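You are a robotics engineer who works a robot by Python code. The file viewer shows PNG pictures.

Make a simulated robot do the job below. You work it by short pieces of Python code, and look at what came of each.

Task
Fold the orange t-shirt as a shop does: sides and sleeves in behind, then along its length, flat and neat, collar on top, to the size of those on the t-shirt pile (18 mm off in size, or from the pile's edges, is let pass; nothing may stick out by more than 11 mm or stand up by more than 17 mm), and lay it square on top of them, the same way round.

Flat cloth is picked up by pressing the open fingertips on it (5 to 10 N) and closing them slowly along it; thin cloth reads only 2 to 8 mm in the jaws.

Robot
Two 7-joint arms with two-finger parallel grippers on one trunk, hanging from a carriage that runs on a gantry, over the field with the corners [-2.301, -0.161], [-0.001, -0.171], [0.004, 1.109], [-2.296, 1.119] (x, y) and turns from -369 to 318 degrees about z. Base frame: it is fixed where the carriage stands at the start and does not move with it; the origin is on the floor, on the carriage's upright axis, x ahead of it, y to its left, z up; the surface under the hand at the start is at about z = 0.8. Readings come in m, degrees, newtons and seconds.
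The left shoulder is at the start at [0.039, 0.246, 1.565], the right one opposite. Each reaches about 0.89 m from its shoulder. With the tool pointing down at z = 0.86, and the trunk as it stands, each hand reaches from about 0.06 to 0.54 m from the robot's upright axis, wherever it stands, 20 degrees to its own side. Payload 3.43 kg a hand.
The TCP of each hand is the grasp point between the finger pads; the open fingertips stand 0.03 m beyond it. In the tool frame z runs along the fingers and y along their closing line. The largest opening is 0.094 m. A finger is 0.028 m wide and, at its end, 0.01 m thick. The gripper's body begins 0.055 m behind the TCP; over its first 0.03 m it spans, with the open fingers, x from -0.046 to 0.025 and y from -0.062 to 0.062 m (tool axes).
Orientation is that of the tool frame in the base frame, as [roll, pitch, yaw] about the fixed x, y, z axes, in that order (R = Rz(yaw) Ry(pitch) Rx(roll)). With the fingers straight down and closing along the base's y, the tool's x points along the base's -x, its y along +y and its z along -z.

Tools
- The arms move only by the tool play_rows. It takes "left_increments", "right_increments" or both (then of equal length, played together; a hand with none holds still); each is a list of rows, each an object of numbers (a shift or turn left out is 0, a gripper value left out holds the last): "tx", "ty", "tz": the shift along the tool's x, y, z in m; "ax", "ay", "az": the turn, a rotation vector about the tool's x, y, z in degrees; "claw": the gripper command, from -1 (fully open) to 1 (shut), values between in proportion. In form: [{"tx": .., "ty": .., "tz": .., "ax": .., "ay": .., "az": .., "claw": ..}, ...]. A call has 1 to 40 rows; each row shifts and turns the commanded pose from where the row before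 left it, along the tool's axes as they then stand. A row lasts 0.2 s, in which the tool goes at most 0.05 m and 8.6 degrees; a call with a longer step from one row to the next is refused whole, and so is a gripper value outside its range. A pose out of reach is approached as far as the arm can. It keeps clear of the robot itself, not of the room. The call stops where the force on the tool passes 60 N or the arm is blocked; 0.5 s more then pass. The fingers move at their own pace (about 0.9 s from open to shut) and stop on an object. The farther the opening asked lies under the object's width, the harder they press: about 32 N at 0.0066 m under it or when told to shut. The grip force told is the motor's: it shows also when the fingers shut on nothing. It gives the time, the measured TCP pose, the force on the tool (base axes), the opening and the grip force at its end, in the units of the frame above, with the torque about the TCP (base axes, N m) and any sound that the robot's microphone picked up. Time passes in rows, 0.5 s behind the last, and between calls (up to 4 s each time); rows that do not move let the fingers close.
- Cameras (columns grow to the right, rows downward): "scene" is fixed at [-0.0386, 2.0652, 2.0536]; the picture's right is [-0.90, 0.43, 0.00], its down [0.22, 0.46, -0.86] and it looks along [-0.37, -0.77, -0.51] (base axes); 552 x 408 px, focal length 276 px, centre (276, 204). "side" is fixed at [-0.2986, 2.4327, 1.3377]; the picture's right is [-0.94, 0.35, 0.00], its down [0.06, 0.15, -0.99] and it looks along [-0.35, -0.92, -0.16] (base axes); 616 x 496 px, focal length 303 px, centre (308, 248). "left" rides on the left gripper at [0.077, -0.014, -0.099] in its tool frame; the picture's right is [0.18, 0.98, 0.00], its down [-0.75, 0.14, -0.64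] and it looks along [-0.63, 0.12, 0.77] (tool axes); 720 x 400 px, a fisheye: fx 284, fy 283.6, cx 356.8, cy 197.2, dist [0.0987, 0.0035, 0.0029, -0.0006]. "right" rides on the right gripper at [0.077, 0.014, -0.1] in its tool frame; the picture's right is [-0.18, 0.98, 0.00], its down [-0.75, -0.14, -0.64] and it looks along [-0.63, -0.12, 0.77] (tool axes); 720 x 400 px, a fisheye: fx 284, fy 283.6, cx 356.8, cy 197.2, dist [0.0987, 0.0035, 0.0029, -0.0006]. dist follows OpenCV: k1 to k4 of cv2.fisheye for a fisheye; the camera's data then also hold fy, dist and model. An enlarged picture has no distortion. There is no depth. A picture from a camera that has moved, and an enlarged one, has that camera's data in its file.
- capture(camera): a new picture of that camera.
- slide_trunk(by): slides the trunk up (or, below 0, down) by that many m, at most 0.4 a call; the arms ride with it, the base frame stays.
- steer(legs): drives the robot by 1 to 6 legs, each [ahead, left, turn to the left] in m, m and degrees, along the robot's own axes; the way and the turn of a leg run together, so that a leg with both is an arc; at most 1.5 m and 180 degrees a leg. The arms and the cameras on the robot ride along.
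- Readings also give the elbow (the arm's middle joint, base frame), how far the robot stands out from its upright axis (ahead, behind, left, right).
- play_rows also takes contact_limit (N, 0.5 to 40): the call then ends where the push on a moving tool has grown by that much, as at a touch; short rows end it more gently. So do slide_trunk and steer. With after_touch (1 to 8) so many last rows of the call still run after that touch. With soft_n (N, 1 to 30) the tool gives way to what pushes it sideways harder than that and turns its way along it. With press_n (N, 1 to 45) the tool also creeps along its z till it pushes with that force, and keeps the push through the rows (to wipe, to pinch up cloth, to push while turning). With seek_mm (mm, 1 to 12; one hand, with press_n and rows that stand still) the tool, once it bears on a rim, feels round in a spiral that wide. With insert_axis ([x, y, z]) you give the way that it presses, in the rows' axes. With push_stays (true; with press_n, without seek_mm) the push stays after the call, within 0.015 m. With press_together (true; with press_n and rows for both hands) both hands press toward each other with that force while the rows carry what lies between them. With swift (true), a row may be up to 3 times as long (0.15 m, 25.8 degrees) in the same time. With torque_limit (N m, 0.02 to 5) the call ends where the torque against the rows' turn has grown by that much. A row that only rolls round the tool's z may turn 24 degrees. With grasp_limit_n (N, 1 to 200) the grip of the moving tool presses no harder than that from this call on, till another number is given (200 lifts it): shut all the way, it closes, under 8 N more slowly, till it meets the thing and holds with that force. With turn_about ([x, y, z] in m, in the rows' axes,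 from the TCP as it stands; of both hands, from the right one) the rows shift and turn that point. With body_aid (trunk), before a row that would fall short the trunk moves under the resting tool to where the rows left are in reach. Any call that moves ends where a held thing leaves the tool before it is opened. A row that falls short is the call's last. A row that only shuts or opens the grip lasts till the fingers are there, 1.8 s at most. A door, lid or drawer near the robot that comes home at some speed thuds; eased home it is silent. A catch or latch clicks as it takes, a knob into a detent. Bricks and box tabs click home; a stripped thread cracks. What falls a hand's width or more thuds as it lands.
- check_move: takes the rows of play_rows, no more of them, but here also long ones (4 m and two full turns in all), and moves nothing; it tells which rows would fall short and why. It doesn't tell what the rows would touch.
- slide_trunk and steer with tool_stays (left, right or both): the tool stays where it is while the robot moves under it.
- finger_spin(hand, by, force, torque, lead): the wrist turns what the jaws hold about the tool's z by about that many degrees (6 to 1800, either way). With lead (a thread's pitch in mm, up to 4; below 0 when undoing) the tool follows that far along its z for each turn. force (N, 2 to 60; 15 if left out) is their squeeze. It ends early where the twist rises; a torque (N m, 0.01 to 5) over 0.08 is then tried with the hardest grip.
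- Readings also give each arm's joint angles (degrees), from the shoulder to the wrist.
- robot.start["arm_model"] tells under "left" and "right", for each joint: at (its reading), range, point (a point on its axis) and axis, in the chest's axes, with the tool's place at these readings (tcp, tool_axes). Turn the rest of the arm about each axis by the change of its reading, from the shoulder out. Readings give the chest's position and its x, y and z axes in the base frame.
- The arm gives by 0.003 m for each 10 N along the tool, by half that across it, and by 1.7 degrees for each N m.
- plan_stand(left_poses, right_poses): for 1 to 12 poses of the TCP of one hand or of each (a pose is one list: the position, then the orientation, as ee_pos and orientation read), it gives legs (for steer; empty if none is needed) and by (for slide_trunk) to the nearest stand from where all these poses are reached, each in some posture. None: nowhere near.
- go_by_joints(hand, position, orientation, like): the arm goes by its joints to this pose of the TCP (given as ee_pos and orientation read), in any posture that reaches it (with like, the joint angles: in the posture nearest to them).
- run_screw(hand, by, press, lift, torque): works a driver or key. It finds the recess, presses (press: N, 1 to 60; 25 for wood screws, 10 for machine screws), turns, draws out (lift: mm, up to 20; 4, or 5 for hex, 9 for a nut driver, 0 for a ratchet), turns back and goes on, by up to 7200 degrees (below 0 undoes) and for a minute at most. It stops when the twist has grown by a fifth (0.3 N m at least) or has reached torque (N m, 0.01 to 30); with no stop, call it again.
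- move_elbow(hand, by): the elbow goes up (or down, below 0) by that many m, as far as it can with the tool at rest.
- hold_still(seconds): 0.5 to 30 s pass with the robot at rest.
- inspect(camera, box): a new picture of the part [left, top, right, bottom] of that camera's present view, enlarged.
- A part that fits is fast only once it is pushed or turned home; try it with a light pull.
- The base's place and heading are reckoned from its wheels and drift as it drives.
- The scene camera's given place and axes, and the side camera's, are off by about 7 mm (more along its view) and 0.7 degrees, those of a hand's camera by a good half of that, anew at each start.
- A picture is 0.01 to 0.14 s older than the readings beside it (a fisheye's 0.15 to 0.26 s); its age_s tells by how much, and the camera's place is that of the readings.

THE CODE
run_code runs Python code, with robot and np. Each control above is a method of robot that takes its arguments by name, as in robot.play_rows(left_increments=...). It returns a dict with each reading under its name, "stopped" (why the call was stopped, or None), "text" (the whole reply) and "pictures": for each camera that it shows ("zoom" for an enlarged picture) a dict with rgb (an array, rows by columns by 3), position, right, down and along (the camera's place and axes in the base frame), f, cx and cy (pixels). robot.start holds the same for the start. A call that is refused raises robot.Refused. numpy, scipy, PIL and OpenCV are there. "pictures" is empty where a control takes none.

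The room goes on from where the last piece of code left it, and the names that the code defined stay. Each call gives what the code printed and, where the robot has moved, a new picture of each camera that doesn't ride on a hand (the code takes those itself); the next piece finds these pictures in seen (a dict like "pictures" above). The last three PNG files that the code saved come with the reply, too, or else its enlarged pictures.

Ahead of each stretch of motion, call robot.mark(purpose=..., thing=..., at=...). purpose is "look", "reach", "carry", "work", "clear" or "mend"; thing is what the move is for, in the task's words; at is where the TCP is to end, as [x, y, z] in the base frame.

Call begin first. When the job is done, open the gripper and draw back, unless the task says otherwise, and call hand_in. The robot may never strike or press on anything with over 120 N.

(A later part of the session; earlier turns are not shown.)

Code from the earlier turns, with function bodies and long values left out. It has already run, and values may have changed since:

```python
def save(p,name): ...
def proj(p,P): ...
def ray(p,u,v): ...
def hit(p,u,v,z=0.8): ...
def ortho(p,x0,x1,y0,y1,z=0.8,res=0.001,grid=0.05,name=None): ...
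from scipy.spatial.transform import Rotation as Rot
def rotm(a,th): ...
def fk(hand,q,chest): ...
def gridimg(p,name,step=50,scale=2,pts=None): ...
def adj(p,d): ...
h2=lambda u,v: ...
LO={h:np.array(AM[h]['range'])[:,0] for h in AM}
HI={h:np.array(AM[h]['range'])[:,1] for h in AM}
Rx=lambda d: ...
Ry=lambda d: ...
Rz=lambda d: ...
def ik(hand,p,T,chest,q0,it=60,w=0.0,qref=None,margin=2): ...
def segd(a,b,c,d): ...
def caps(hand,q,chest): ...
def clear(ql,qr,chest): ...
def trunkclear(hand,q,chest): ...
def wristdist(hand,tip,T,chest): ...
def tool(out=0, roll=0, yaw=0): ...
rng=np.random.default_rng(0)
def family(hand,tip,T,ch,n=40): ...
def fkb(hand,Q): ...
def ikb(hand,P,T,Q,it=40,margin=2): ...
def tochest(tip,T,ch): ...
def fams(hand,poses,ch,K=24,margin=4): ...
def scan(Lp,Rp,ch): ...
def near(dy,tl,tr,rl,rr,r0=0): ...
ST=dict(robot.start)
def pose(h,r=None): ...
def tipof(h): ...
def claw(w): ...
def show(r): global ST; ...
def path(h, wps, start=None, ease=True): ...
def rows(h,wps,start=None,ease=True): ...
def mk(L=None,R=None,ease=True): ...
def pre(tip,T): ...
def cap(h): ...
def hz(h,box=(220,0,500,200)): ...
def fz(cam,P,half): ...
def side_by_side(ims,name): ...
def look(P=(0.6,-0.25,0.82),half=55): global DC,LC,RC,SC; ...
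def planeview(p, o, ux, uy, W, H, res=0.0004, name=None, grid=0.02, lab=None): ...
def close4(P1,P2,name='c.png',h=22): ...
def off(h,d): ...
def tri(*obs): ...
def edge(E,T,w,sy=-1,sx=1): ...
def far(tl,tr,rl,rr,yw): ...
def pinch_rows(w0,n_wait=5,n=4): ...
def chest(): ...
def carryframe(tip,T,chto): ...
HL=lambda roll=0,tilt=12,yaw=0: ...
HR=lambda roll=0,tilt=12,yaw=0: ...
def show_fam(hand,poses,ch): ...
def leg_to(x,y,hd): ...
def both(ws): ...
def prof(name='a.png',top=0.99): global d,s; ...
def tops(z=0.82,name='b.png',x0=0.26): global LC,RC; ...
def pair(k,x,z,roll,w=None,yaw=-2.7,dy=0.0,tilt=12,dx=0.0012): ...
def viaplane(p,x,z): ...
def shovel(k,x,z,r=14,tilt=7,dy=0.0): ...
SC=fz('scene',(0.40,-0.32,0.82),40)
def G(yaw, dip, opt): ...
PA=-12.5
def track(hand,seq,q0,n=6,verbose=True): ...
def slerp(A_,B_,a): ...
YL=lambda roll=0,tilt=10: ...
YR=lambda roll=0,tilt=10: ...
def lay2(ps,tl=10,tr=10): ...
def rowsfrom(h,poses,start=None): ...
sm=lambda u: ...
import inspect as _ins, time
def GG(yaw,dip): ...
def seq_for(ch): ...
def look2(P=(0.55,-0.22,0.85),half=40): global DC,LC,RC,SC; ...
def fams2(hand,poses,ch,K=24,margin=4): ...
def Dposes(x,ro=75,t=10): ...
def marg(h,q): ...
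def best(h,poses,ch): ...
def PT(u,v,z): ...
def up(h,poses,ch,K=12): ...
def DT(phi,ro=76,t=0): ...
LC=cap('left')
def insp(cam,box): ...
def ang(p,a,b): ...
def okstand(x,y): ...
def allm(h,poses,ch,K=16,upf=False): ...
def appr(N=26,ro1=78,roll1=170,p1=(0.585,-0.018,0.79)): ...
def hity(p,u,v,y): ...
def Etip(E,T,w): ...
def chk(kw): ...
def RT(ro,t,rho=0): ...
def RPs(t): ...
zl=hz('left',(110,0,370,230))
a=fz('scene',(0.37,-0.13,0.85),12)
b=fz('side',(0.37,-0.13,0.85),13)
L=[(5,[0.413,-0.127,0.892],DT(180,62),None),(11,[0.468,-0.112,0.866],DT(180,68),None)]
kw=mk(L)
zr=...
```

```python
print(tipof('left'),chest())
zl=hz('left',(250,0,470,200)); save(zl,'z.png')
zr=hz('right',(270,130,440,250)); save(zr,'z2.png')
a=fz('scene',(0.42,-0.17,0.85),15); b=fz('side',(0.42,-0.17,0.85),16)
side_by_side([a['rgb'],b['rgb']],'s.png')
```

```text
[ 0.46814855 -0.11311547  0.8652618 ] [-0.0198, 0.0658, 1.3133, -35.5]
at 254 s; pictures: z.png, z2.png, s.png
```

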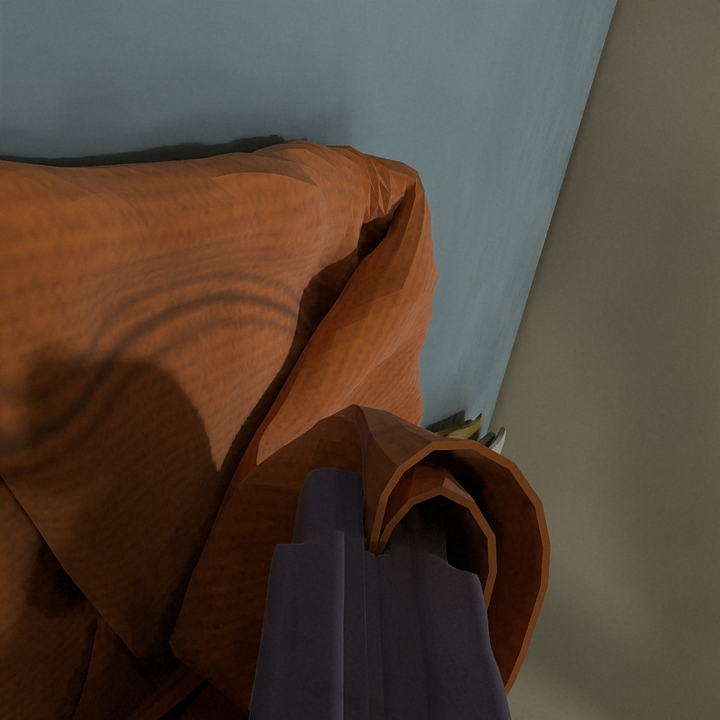

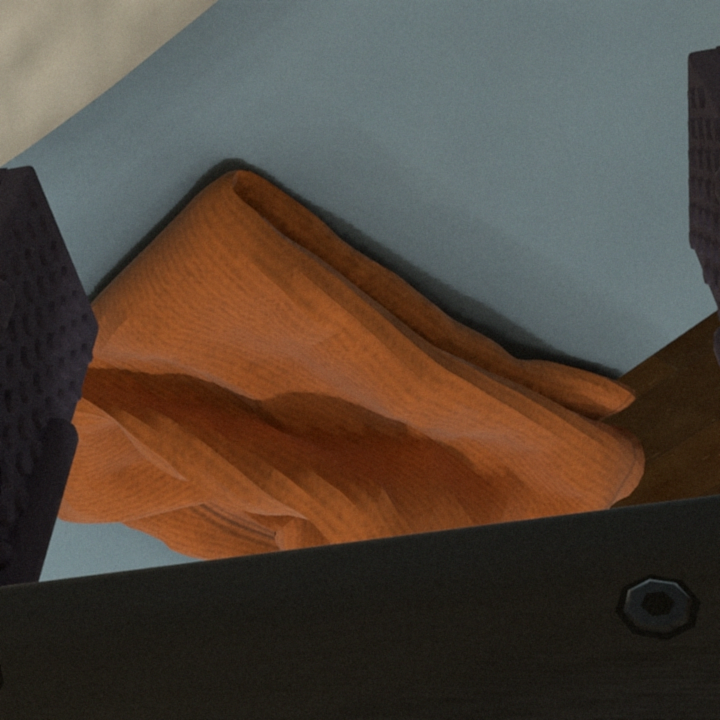

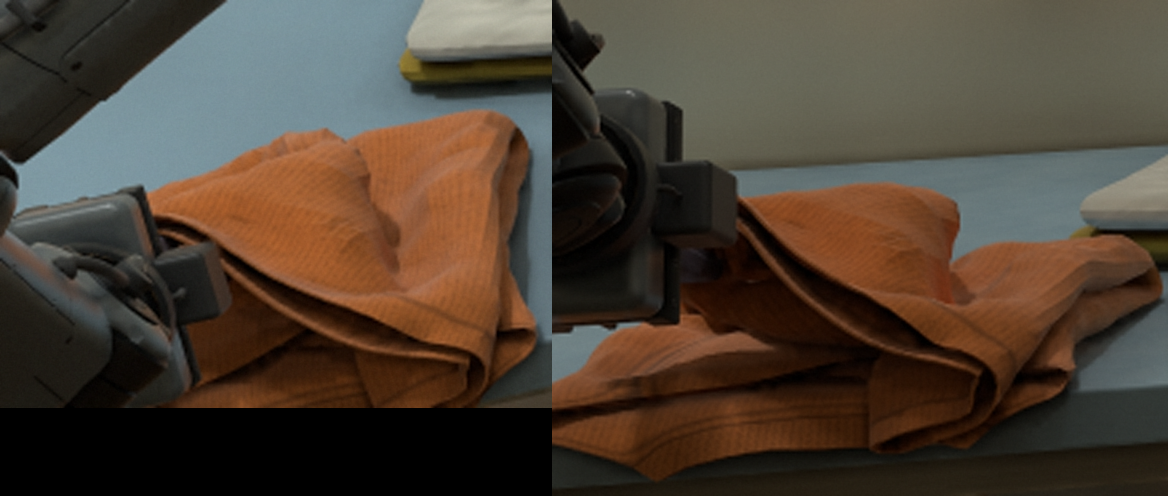

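```python
L=[(8,[0.490,-0.074,0.866],DT(180,72),None)]
kw=mk(L)
if chk(kw):
    robot.mark(purpose='mend',thing='orange t-shirt',at=[0.487,-0.044,0.845])
    r=robot.play_rows(**kw); show(r)
    look2((0.42,-0.14,0.85),24)
    zr=hz('right',(270,130,440,250)); ortho(zr,0.28,0.62,-0.33,-0.03,z=0.81,res=0.0005,name='o2.png')
```

```text
left_increments 8 max step 0.0084 0.73
every row is in reach
t 255.7 stopped: None
left tip [ 0.4896 -0.0734  0.866 ] z [-0.   -0.95 -0.31] y [ 0.   -0.31  0.95] F [1.0, -1.4, -2.4] w 0.0028 g 32.5 q [53, 60, -110, 95, 24, 17, -30] el [0.439, 0.383, 1.187]
right tip [ 0.1861 -0.3325  1.0002] z [ 0.11  0.13 -0.99] y [-0.76  0.64  0.01] F [5.7, 1.0, -0.5] w 0.0846 g 0.1 q [105, 53, -112, 124, -67, 4, 75] el [-0.096, -0.493, 1.359]
base [-0.0212, 0.0638, -35.5] [-0.0198, 0.0659, 1.3129]
["left joints allow a turn about the tool's z of: [150.0, -220.0]", 'stops so far: 1']
at 257 s; pictures: scene, side, s.png, h.png, o2.png
```

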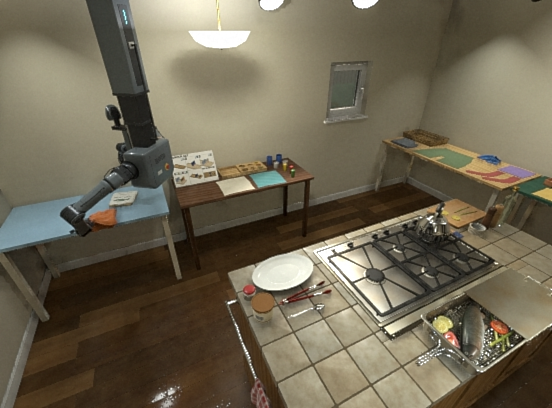

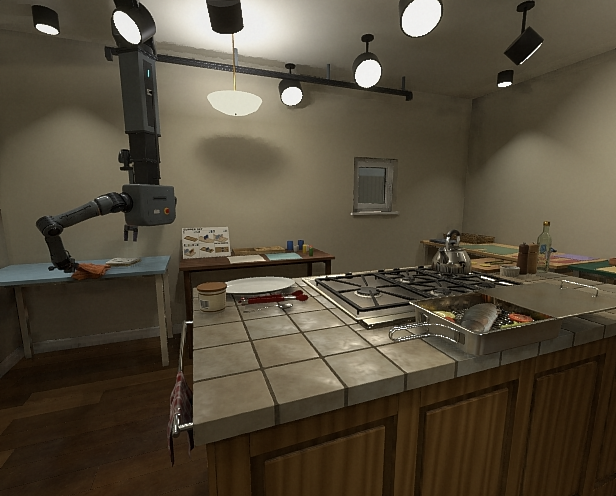

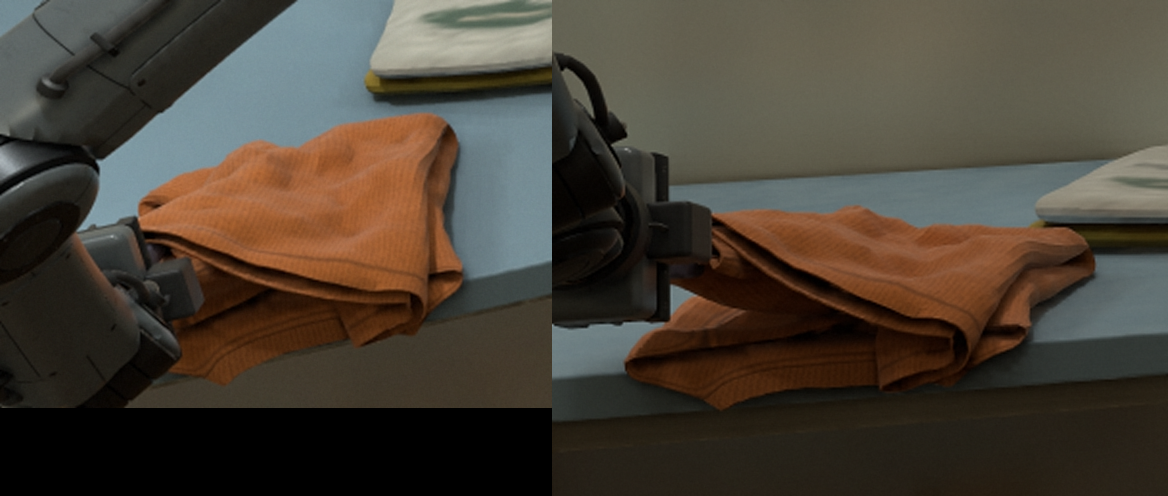

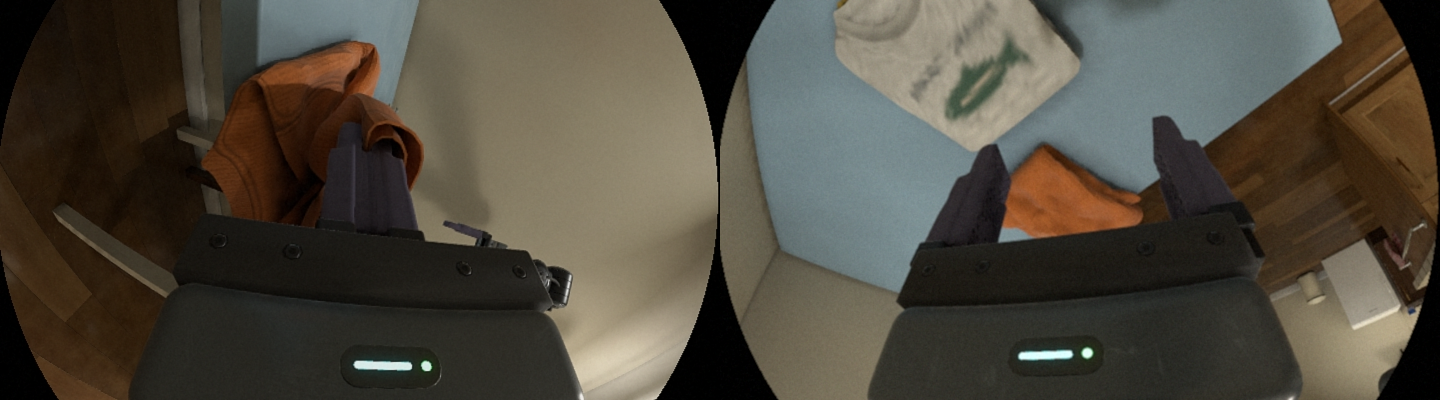

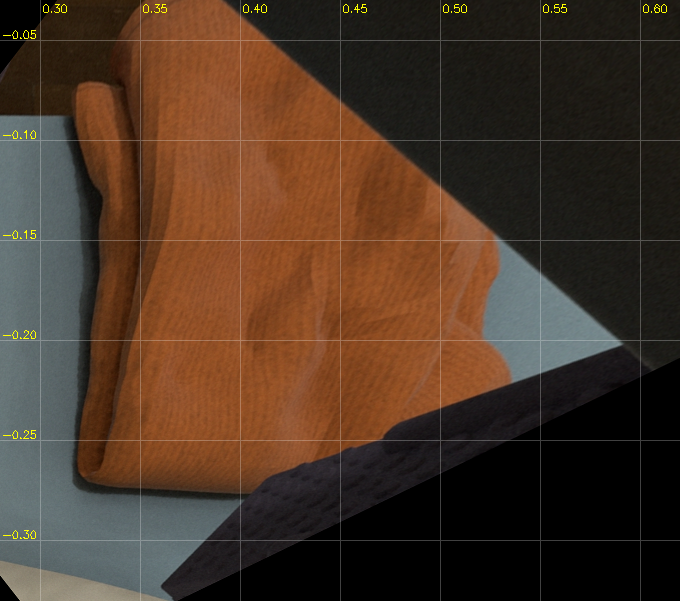

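```python
zl=hz('left',(270,20,430,170)); save(zl,'z.png')
zr=hz('right',(270,150,390,250)); save(zr,'z2.png')
a=fz('scene',(0.47,-0.20,0.84),11); b=fz('side',(0.47,-0.20,0.84),12)
side_by_side([a['rgb'],b['rgb']],'s.png'); print(zl['position'],zr['position'])
```

```text
[0.5671 0.0531 0.8923] [ 0.1113 -0.3989  1.115 ]
at 262 s; pictures: z.png, z2.png, s.png
```

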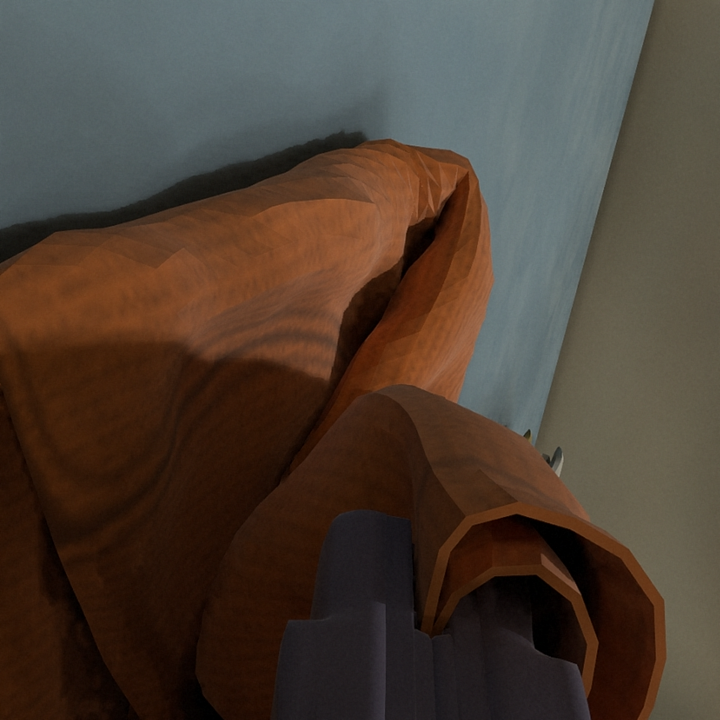

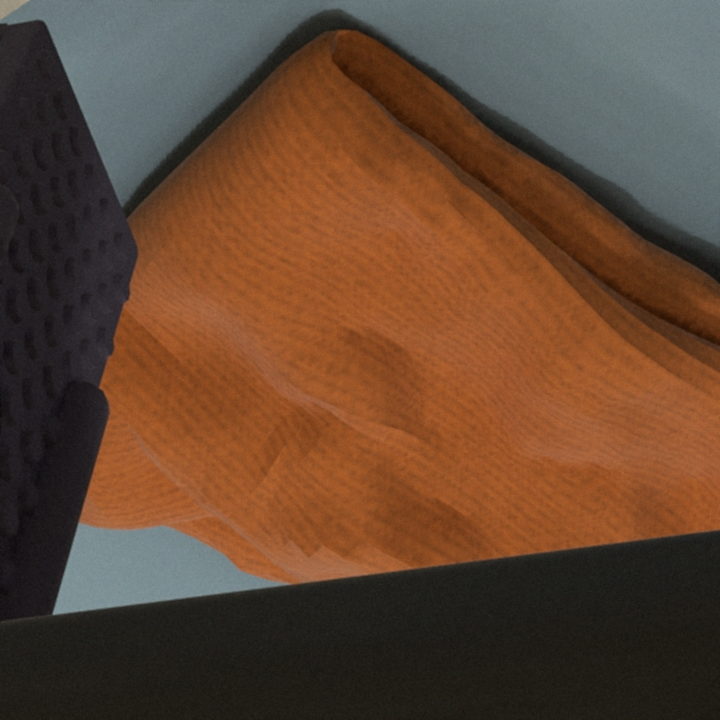

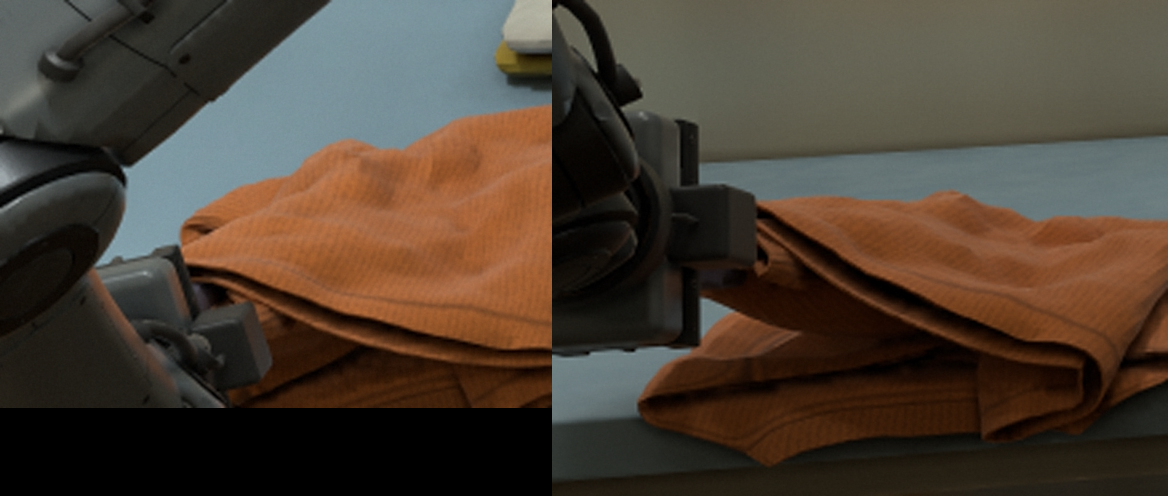

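```python
T=DT(180,78); p1=np.array([0.485,-0.076,0.834])
L=[(6,p1,T,None)]
r=robot.play_rows(**mk(L)); show(r)
look2((0.42,-0.10,0.82),20)
planeview(LC,(0.56,-0.05,0.89),(-1,0,0),(0,0,-1),0.22,0.13,res=0.00025,name='p.png',grid=0.01)
```

```text
t 267.1 stopped: None
left tip [ 0.484  -0.0766  0.8339] z [ 0.   -0.98 -0.21] y [ 0.   -0.21  0.98] F [1.4, -0.3, -1.0] w 0.0028 g 31.9 q [44, 53, -107, 84, 34, 23, -28] el [0.426, 0.362, 1.145]
right tip [ 0.1858 -0.3327  1.0001] z [ 0.11  0.13 -0.99] y [-0.76  0.64  0.01] F [2.9, 2.3, -1.9] w 0.0846 g 0.0 q [105, 53, -112, 124, -67, 4, 75] el [-0.096, -0.493, 1.359]
base [-0.0212, 0.0638, -35.5] [-0.02, 0.0657, 1.3129]
["left joints allow a turn about the tool's z of: [160.0, -270.0]", 'stops so far: 1']
at 267 s; pictures: scene, side, s.png, h.png, p.png
```

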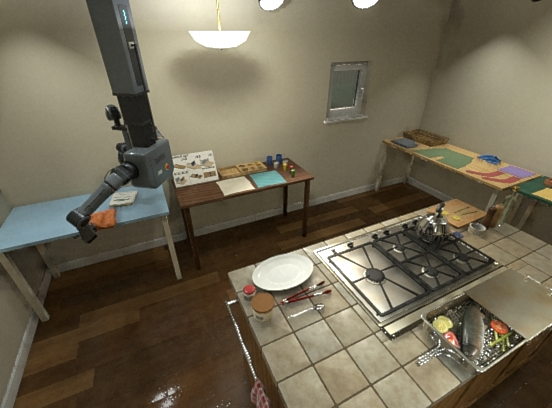

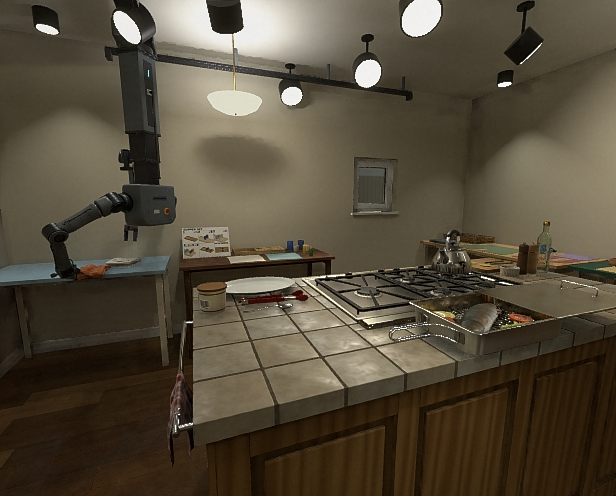

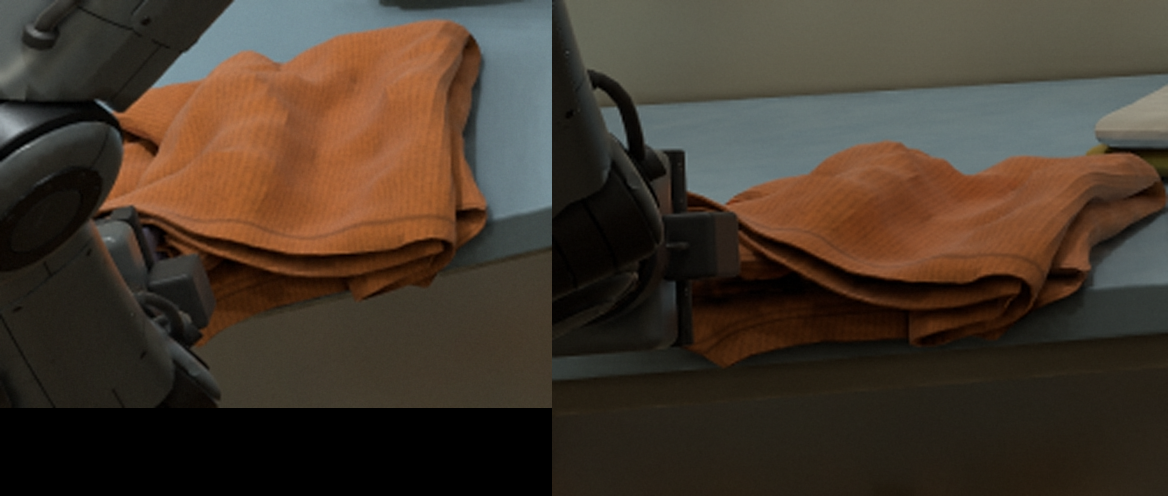

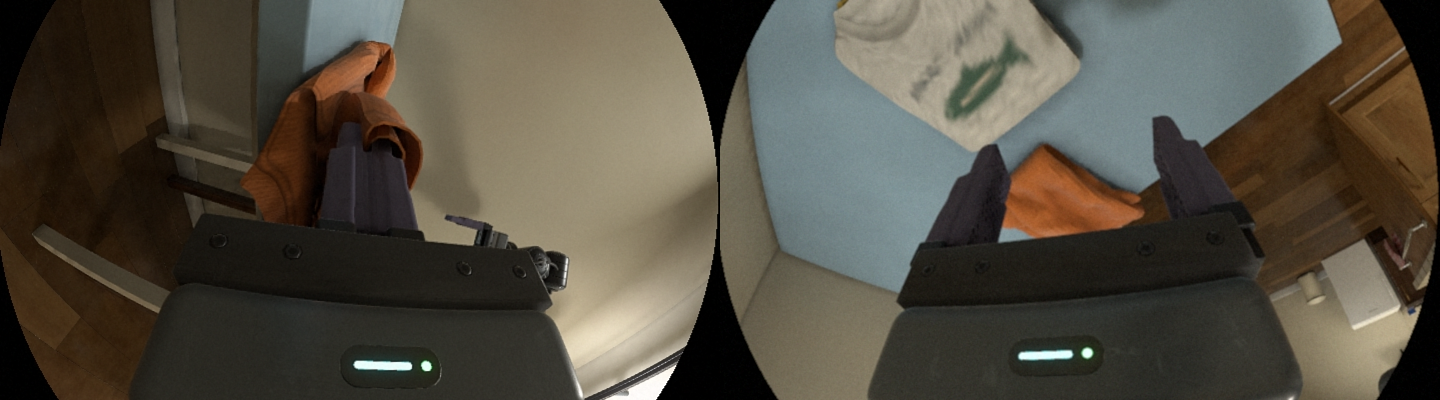

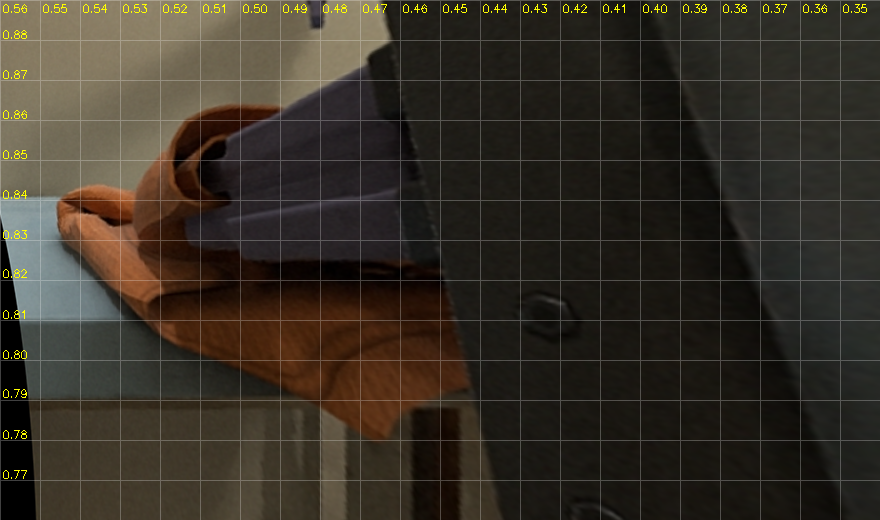

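```python
TS=HR(18,6,-20); print(TS[:,2].round(2),TS[:,0].round(2),TS[:,1].round(2), np.degrees(Rot.from_matrix(TS@pose('right')[1].T).magnitude()))
R=[(14,[0.425,-0.185,0.925],TS,0.012)]
R=[(1,tipof('right')+[0.004,0.002,0],pose('right')[1],0.08)]+R
kw=mk(None,R)
seq=[([0.425,-0.185,0.925],TS,None),([0.44,-0.16,0.825],TS,None),([0.50,-0.262,0.822],TS,None),([0.50,-0.262,0.88],TS,None)]
chk({'right_increments':rowsfrom('right',seq)})
c=chest(); q_=ST['right_joint angles']
for p,T,_ in seq:
    w,q_=track('right',[(p,T,c)],q_); print(round(clear(ST['left_joint angles'],q_,c),3))
```

```text
[ 0.32 -0.01 -0.95] [-0.31 -0.95 -0.1 ] [-0.89  0.33 -0.31] 26.976933437987444
right_increments 4 max step 0.2882 26.98
every row is in reach
   [ 0.42 -0.18  0.92] err 0.000 [  92    7 -112   91  -55  -12   66] elbow [ 0.14 -0.37  1.32]
0.115
   [ 0.44 -0.16  0.82] err 0.000 [  80    0 -115   76  -49  -17   58] elbow [ 0.16 -0.33  1.24]
0.053
   [ 0.5  -0.26  0.82] err 0.000 [  78   -1 -114   53  -46   -4   41] elbow [ 0.16 -0.32  1.23]
0.131
   [ 0.5  -0.26  0.88] err 0.000 [  82    3 -108   61  -53   -6   42] elbow [ 0.15 -0.34  1.26]
0.152
at 267 s; pictures: scene, side
```

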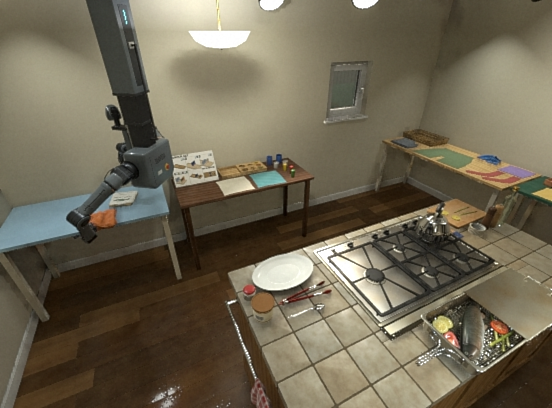

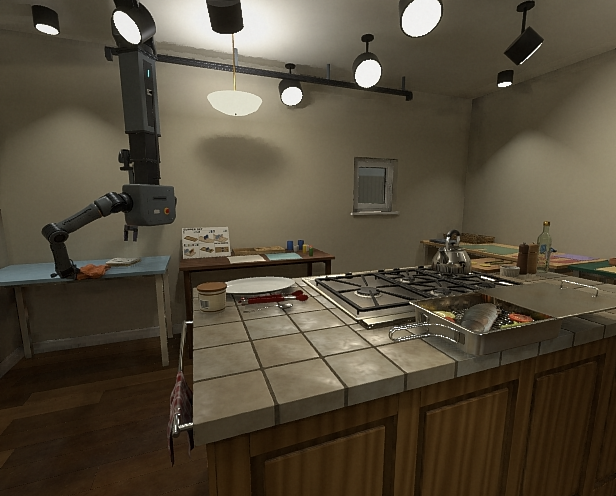

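```python
TS=HR(8,0,5); print(TS[:,2].round(2),TS[:,0].round(2),TS[:,1].round(2))
R=[(1,tipof('right')+[0.004,0.002,0],pose('right')[1],0.08),(14,[0.445,-0.185,0.935],TS,0.02)]
kw=mk(None,R)
if chk(kw):
    robot.mark(purpose='mend',thing='orange t-shirt',at=[0.496,-0.26,0.852])
    r=robot.play_rows(**kw); show(r)
    look2((0.44,-0.17,0.84),20)
    zr=hz('right',(230,0,500,200)); save(zr,'z2.png'); print(zr['position'])
```

```text
[ 0.14  0.01 -0.99] [ 0.09 -1.   -0.  ] [-0.99 -0.09 -0.14]
right_increments 14 max step 0.0333 5.32
every row is in reach
t 270.4 stopped: None
left tip [ 0.4847 -0.0763  0.8343] z [ 0.   -0.98 -0.21] y [ 0.   -0.21  0.98] F [0.8, 0.3, -0.9] w 0.0028 g 31.4 q [45, 53, -107, 84, 34, 23, -28] el [0.4269, 0.362, 1.145]
right tip [ 0.4454 -0.185   0.9354] z [ 0.14  0.01 -0.99] y [-0.99 -0.09 -0.14] F [2.7, 1.5, -0.5] w 0.02 g 0.0 q [96, -3, -116, 74, -60, 8, 39] el [0.17, -0.317, 1.335]
base [-0.0212, 0.0638, -35.5] [-0.0198, 0.0659, 1.3129]
["right joints allow a turn about the tool's z of: [150.0, -230.0]", 'stops so far: 1']
[ 0.4196 -0.2652  1.062 ]
at 270 s; pictures: scene, side, s.png, h.png, z2.png
```

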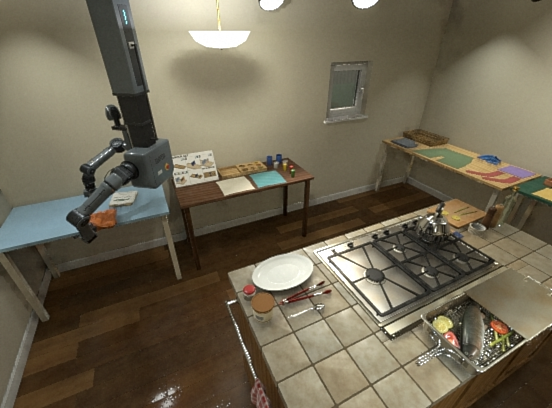

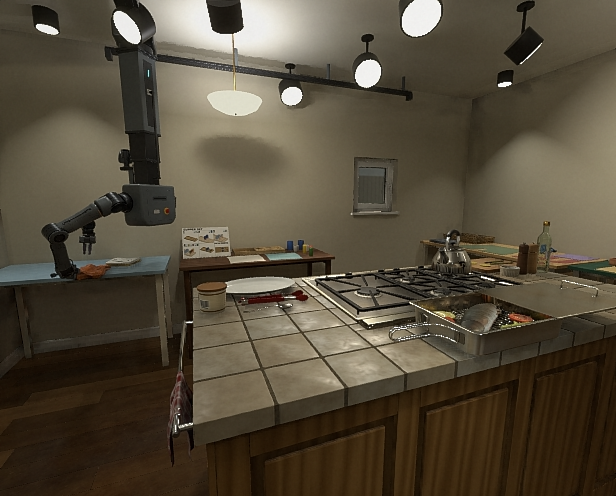

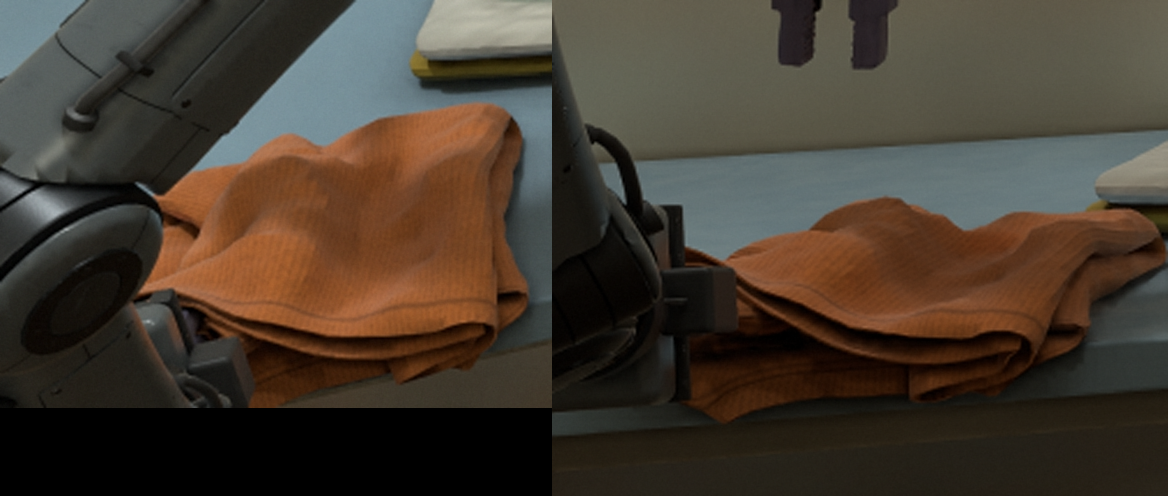

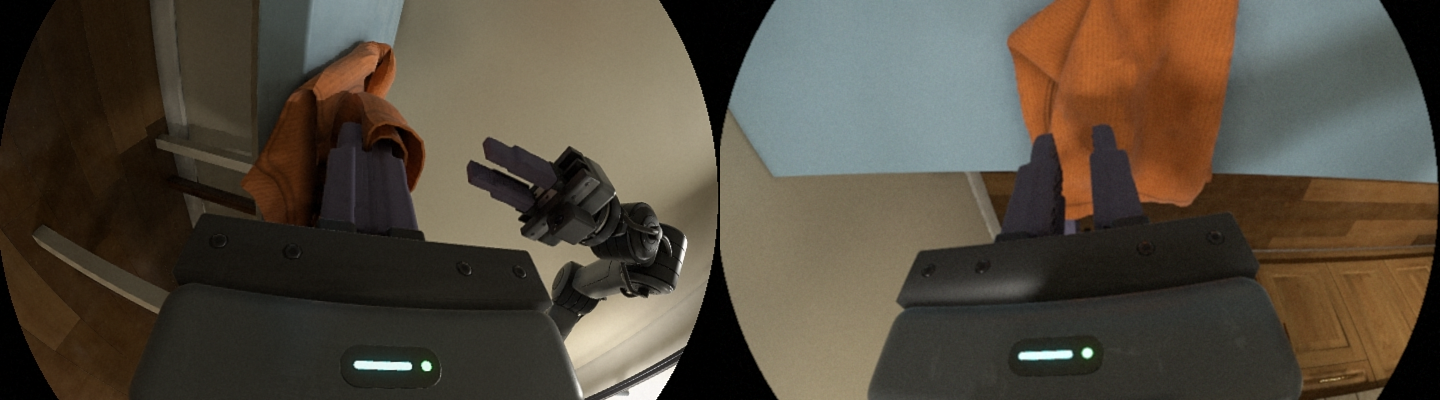

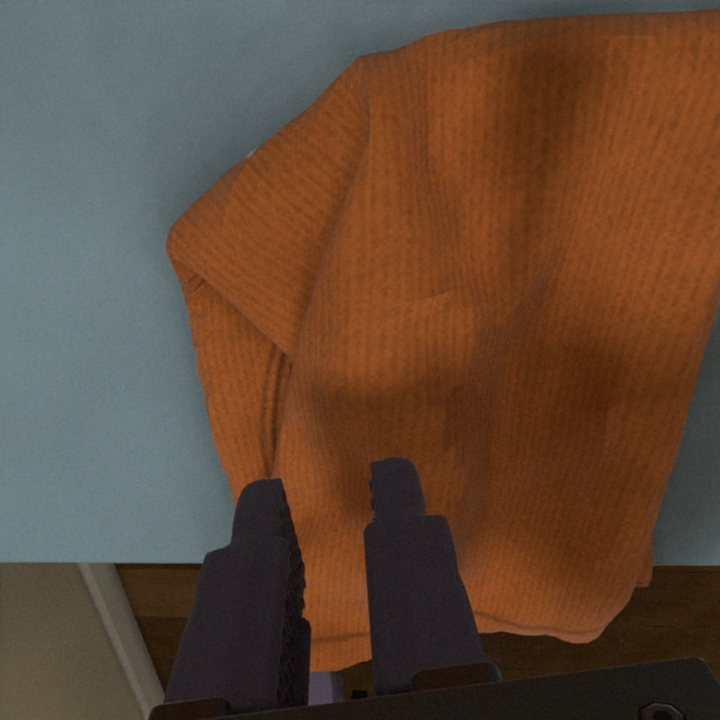

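```python
ortho(zr,0.30,0.58,-0.32,-0.03,z=0.83,res=0.0004,grid=0.02,name='o2.png')
print('corner',tri((zr,167,243),(SC,158,199)), hit(zr,167,243,0.83))
print('peak',tri((zr,360,57),(SC,290,135)), hit(zr,360,57,0.84))
print('junction',tri((zr,291,355),(SC,198,230)), hit(zr,291,355,0.825))
```

```text
corner (array([ 0.5117, -0.23  ,  0.8303]), [[0.7, -0.2], [-10.7, -0.9]]) [ 0.51205285 -0.2299788   0.83      ]
peak (array([ 0.4437, -0.2696,  0.8312]), [[0.5, -0.2], [-5.6, 0.8]]) [ 0.44293352 -0.26937373  0.84      ]
junction (array([ 0.4771, -0.1894,  0.8236]), [[-1.0, 0.2], [16.3, -1.1]]) [ 0.47639523 -0.18990335  0.825     ]
at 270 s; pictures: o2.png
```

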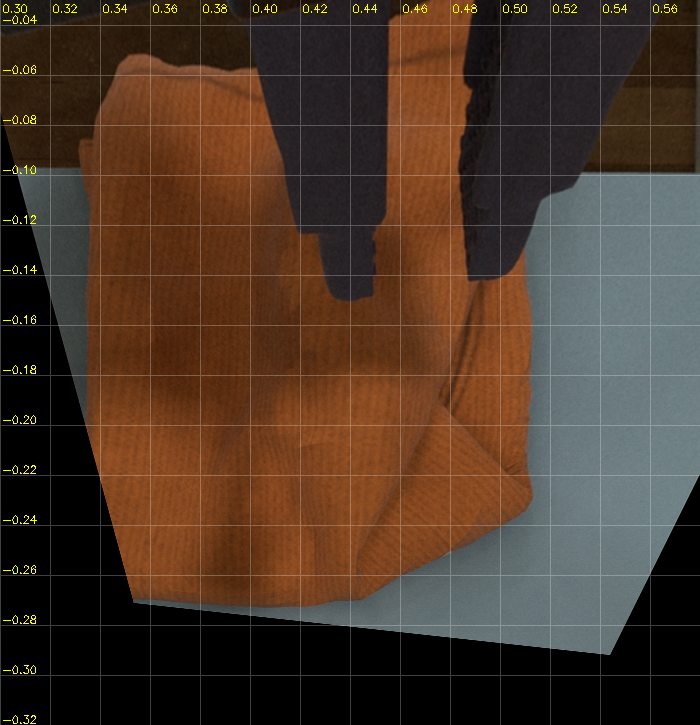

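```python
TS2=HR(4,0,10)
R=[(1,tipof('right')+[0.003,-0.001,-0.003],pose('right')[1],0.014),(5,[0.484,-0.208,0.868],TS2,0.004),(9,[0.486,-0.213,0.819],TS2,0.004),(11,[0.488,-0.222,0.8175],TS2,None),(18,[0.499,-0.275,0.8185],TS2,None)]
kw=mk(None,R)
if chk(kw):
    r=robot.play_rows(**kw); show(r)
    look2((0.44,-0.19,0.84),20)
    zl=hz('left',(270,20,430,170)); save(zl,'z.png')
```

```text
right_increments 18 max step 0.024 2.18
every row is in reach
t 276.6 stopped: None
left tip [ 0.4846 -0.0764  0.8343] z [ 0.   -0.98 -0.21] y [ 0.   -0.21  0.98] F [0.8, -0.7, -1.4] w 0.0028 g 31.5 q [45, 53, -107, 84, 34, 23, -28] el [0.427, 0.363, 1.145]
right tip [ 0.499  -0.2755  0.8186] z [ 0.08  0.01 -1.  ] y [-0.98 -0.17 -0.08] F [1.4, 1.2, -0.2] w 0.0044 g 0.0 q [58, -14, -28, 17, -44, -64, -66] el [0.164, -0.248, 1.166]
base [-0.0212, 0.0638, -35.5] [-0.0198, 0.0658, 1.3128]
["right joints allow a turn about the tool's z of: [150.0, -100.0]", 'stops so far: 1']
at 277 s; pictures: scene, side, s.png, h.png, z.png
```

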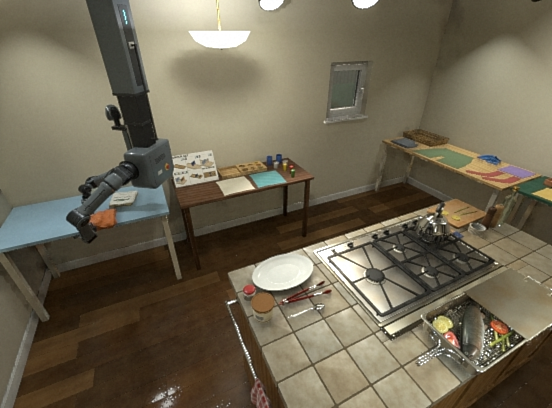

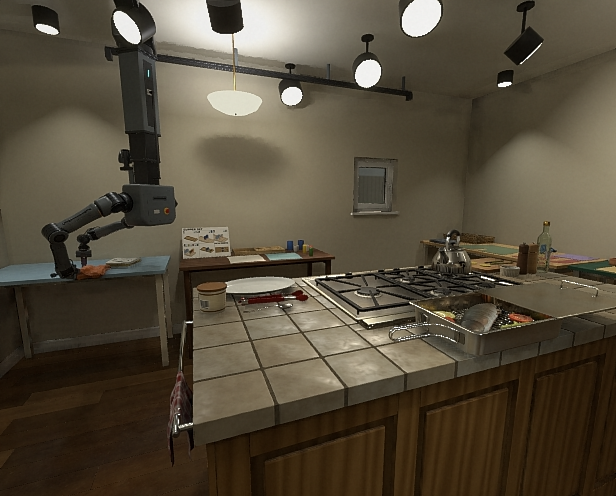

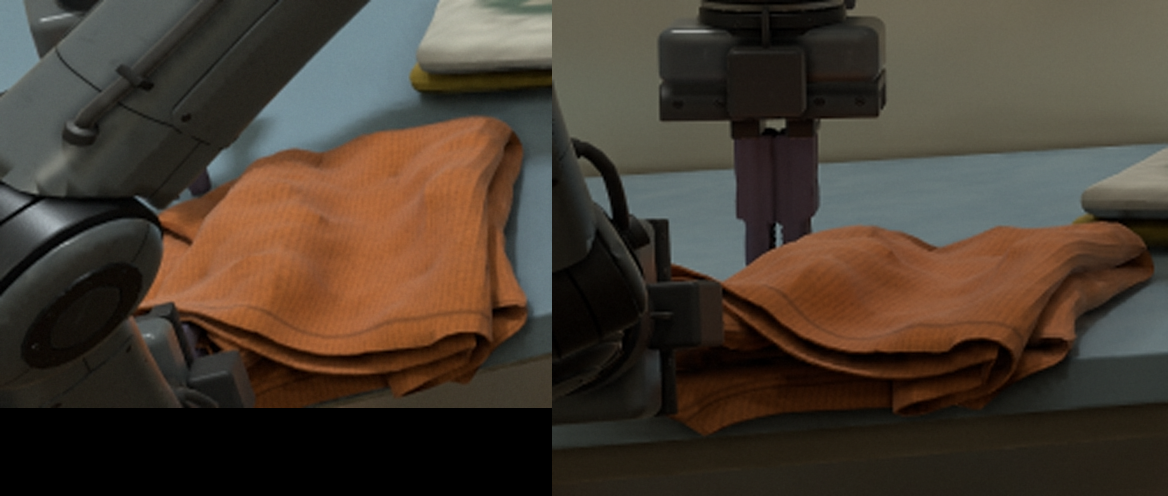

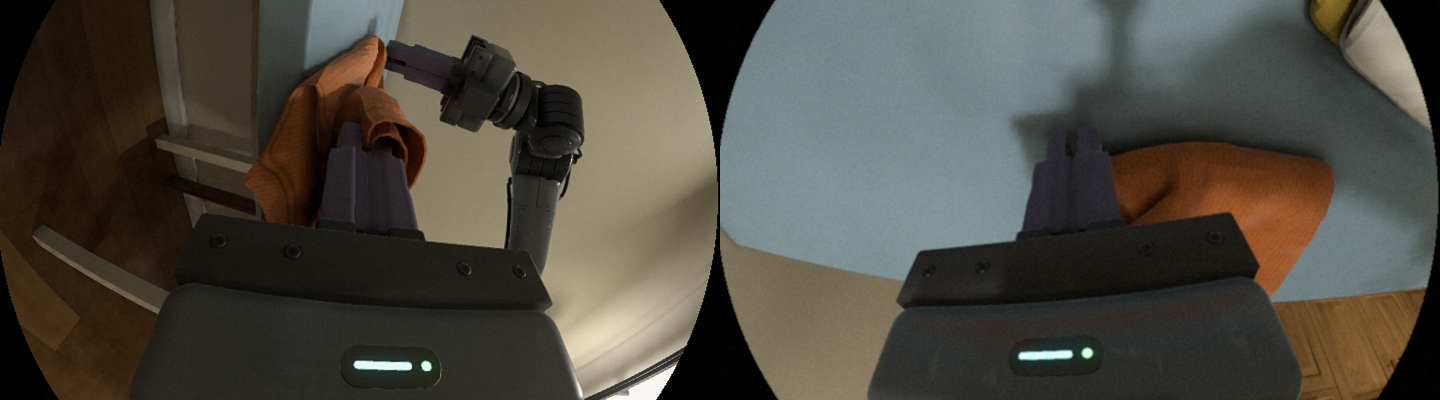

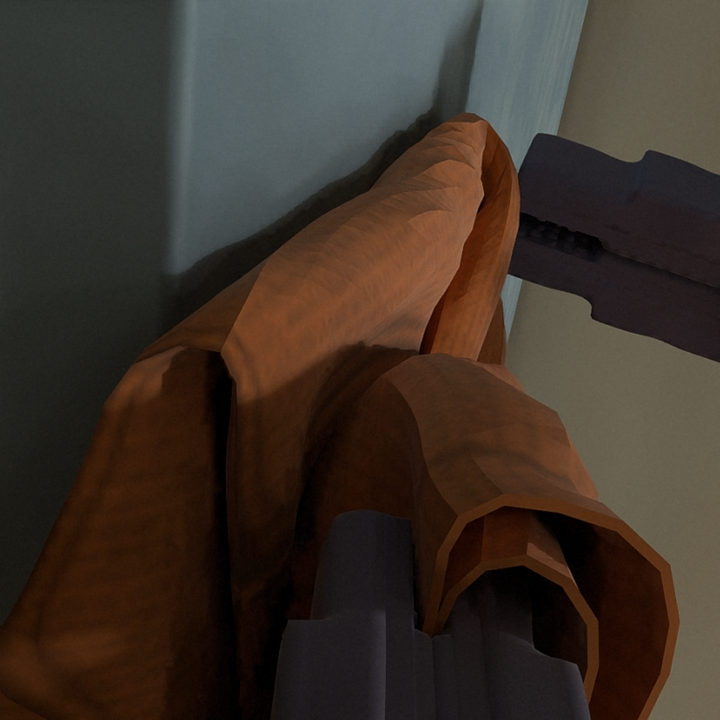

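```python
def anyq(h,poses,ch,K=20):
    PT_=[tochest(p,T,ch) for p,T in poses]
    P=np.repeat(np.array([a for a,b in PT_]),K,0); T=np.repeat(np.array([b for a,b in PT_]),K,0)
    Q0=np.array([65,15,-80,80,-20,-30,0.])+rng.uniform(-1,1,(len(P),7))*[50,30,55,35,50,70,110]
    Q,err,pts=ikb(h,P,T,Q0,it=40,margin=2)
    W=pts@Rz(ch[3]).T+np.array(ch[:3])
    m=np.minimum(Q-LO[h],HI[h]-Q).min(1)
    E=W[:,3]; sign=(E[:,0]<-0.12)&(E[:,1]<-0.42)&(E[:,2]<1.14)
    ok=(err<1.5e-3)&(Q[:,2]<10)&(Q[:,0]>-5)&(Q[:,3]>14)&(W[:,3:,1].min(1)>-0.65)&(((W[:,3:,2]>0.89)|(W[:,3:,1]>0.0)).all(1))&~sign
    m=np.where(ok,m,-1).reshape(len(poses),K); return m.max(1),[Q[i*K+m[i].argmax()] for i in range(len(poses))]
P_=((0.10,1.075,10),(0.04,0.96,-10),(-0.08,0.85,-26))
res=[]; t=time.time()
for tr in (38,50):
 for tl in (0,-10):
  for xb in (-0.004,-0.08):
    for yb in (-0.16,-0.11):
     for hd in (-35,-45,-55,-65):
      for zt in (1.25,1.33,1.40):
        ch=[xb,yb,zt,hd]
        ml,ql=anyq('left',[(PT(0.058,v,z),Rz(PA)@YL(ro,tl)) for v,z,ro in P_],ch,K=12)
        if ml.min()<3: continue
        mr,qr=anyq('right',[(PT(-0.058,v,z),Rz(PA)@YR(ro,tr)) for v,z,ro in P_],ch)
        res.append((min(mr.min(),ml.min()),tl,tr,xb,yb,hd,zt,ml.round(),mr.round(),qr[0].round().astype(int),qr[2].round().astype(int)))
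print(time.time()-t)
for r_ in sorted(res,key=lambda r:-r[0])[:20]: print(*r_[1:])
```

```text
4.701088190078735
0 50 -0.08 -0.11 -65 1.4 [15. 18. 16.] [26. 37. 47.] [ 58   4 -92 118 -52 -73 108] [ 42  24 -89  77 -13   0  76]
0 50 -0.08 -0.16 -55 1.4 [15. 13. 14.] [21. 29. 53.] [  59    5 -114  123   40  -89   41] [ 31  34 -82  91  -7 -10  73]
0 38 -0.08 -0.11 -65 1.4 [13. 14. 19.] [25. 40. 43.] [ 25   2 -75 117   0 -90  24] [ 53  20 -96  75 -24   1  86]
-10 50 -0.08 -0.16 -55 1.4 [11. 11. 14.] [23. 29. 53.] [ 41   5 -82 121 -59 -90 104] [ 36  35 -88  91  -3 -10  76]
-10 38 -0.08 -0.16 -55 1.4 [11. 16. 15.] [11. 31. 55.] [  10   -9  -55  116  -73 -104   79] [ 37  32 -80  89 -25 -13  80]
-10 38 -0.08 -0.11 -65 1.4 [10. 15. 18.] [25. 40. 44.] [ 26   2 -77 117   8 -90  19] [ 49  21 -90  74 -28  -1  82]
-10 50 -0.08 -0.11 -65 1.4 [10. 13. 16.] [26. 37. 47.] [ 60   4 -93 118 -54 -73 111] [ 43  24 -90  77 -12   0  77]
-10 38 -0.08 -0.11 -55 1.33 [15. 12. 10.] [11. 26. 48.] [  28    3  -69  126    5 -104   23] [ 54  38 -91  96 -26  -8  94]
0 38 -0.08 -0.16 -55 1.4 [15. 10. 14.] [17. 31. 54.] [ 42   4 -96 120  32 -98  25] [ 34  31 -75  89 -28 -14  77]
-10 50 -0.08 -0.11 -55 1.33 [15. 10.  9.] [16. 22. 46.] [ 17  -2 -52 128 -66 -95  73] [ 51  41 -96  98  -6  -9  88]
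0 38 -0.08 -0.11 -55 1.33 [12. 18.  9.] [11. 26. 48.] [  27    2  -67  126    1 -104   25] [ 57  38 -95  96 -24  -8  96]
0 50 -0.08 -0.11 -55 1.33 [20. 12.  9.] [15. 22. 46.] [ 21   3 -56 129 -54 -93  67] [ 50  41 -96  98  -6 -10  88]
0 38 -0.004 -0.11 -65 1.4 [ 8. 18. 13.] [16. 29. 55.] [  3  -2 -50 128 -66 -96  58] [ 48  33 -92  86 -25  -1  81]
0 50 -0.004 -0.11 -65 1.4 [ 8. 17. 13.] [13. 26. 57.] [ 54  11 -90 131 -69 -79 121] [ 30  35 -74  87 -21  -1  66]
0 50 -0.08 -0.16 -65 1.4 [ 8. 13.  9.] [25. 34. 48.] [ 48   2 -93 119 -35 -83  86] [ 40  25 -91  84 -10  -6  75]
0 38 -0.004 -0.16 -55 1.4 [ 8. 18. 10.] [11. 19. 46.] [  60    7 -116  133   49 -103   34] [ 21  41 -63  98 -30 -14  71]
-10 50 -0.08 -0.16 -45 1.33 [ 8. 18.  8.] [11. 15. 34.] [  68    9 -109  133   40 -104   46] [ 41  50 -94 110   3 -19  84]
0 50 -0.004 -0.16 -55 1.4 [ 8. 18.  9.] [ 9. 20. 45.] [  81   -3 -136  135   49  -95   62] [ 14  42 -64  99 -13  -8  62]
0 50 -0.08 -0.16 -55 1.33 [10. 16.  7.] [16. 20. 41.] [  62    2 -108  128   46  -99   31] [  50   39 -100  103   -1  -16   88]
0 38 -0.08 -0.16 -55 1.33 [12. 11.  7.] [ 7. 24. 42.] [  38    0  -83  125   16 -108   28] [ 57  36 -99 102 -20 -14  98]
at 277 s; pictures: none, as the robot has not moved
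```

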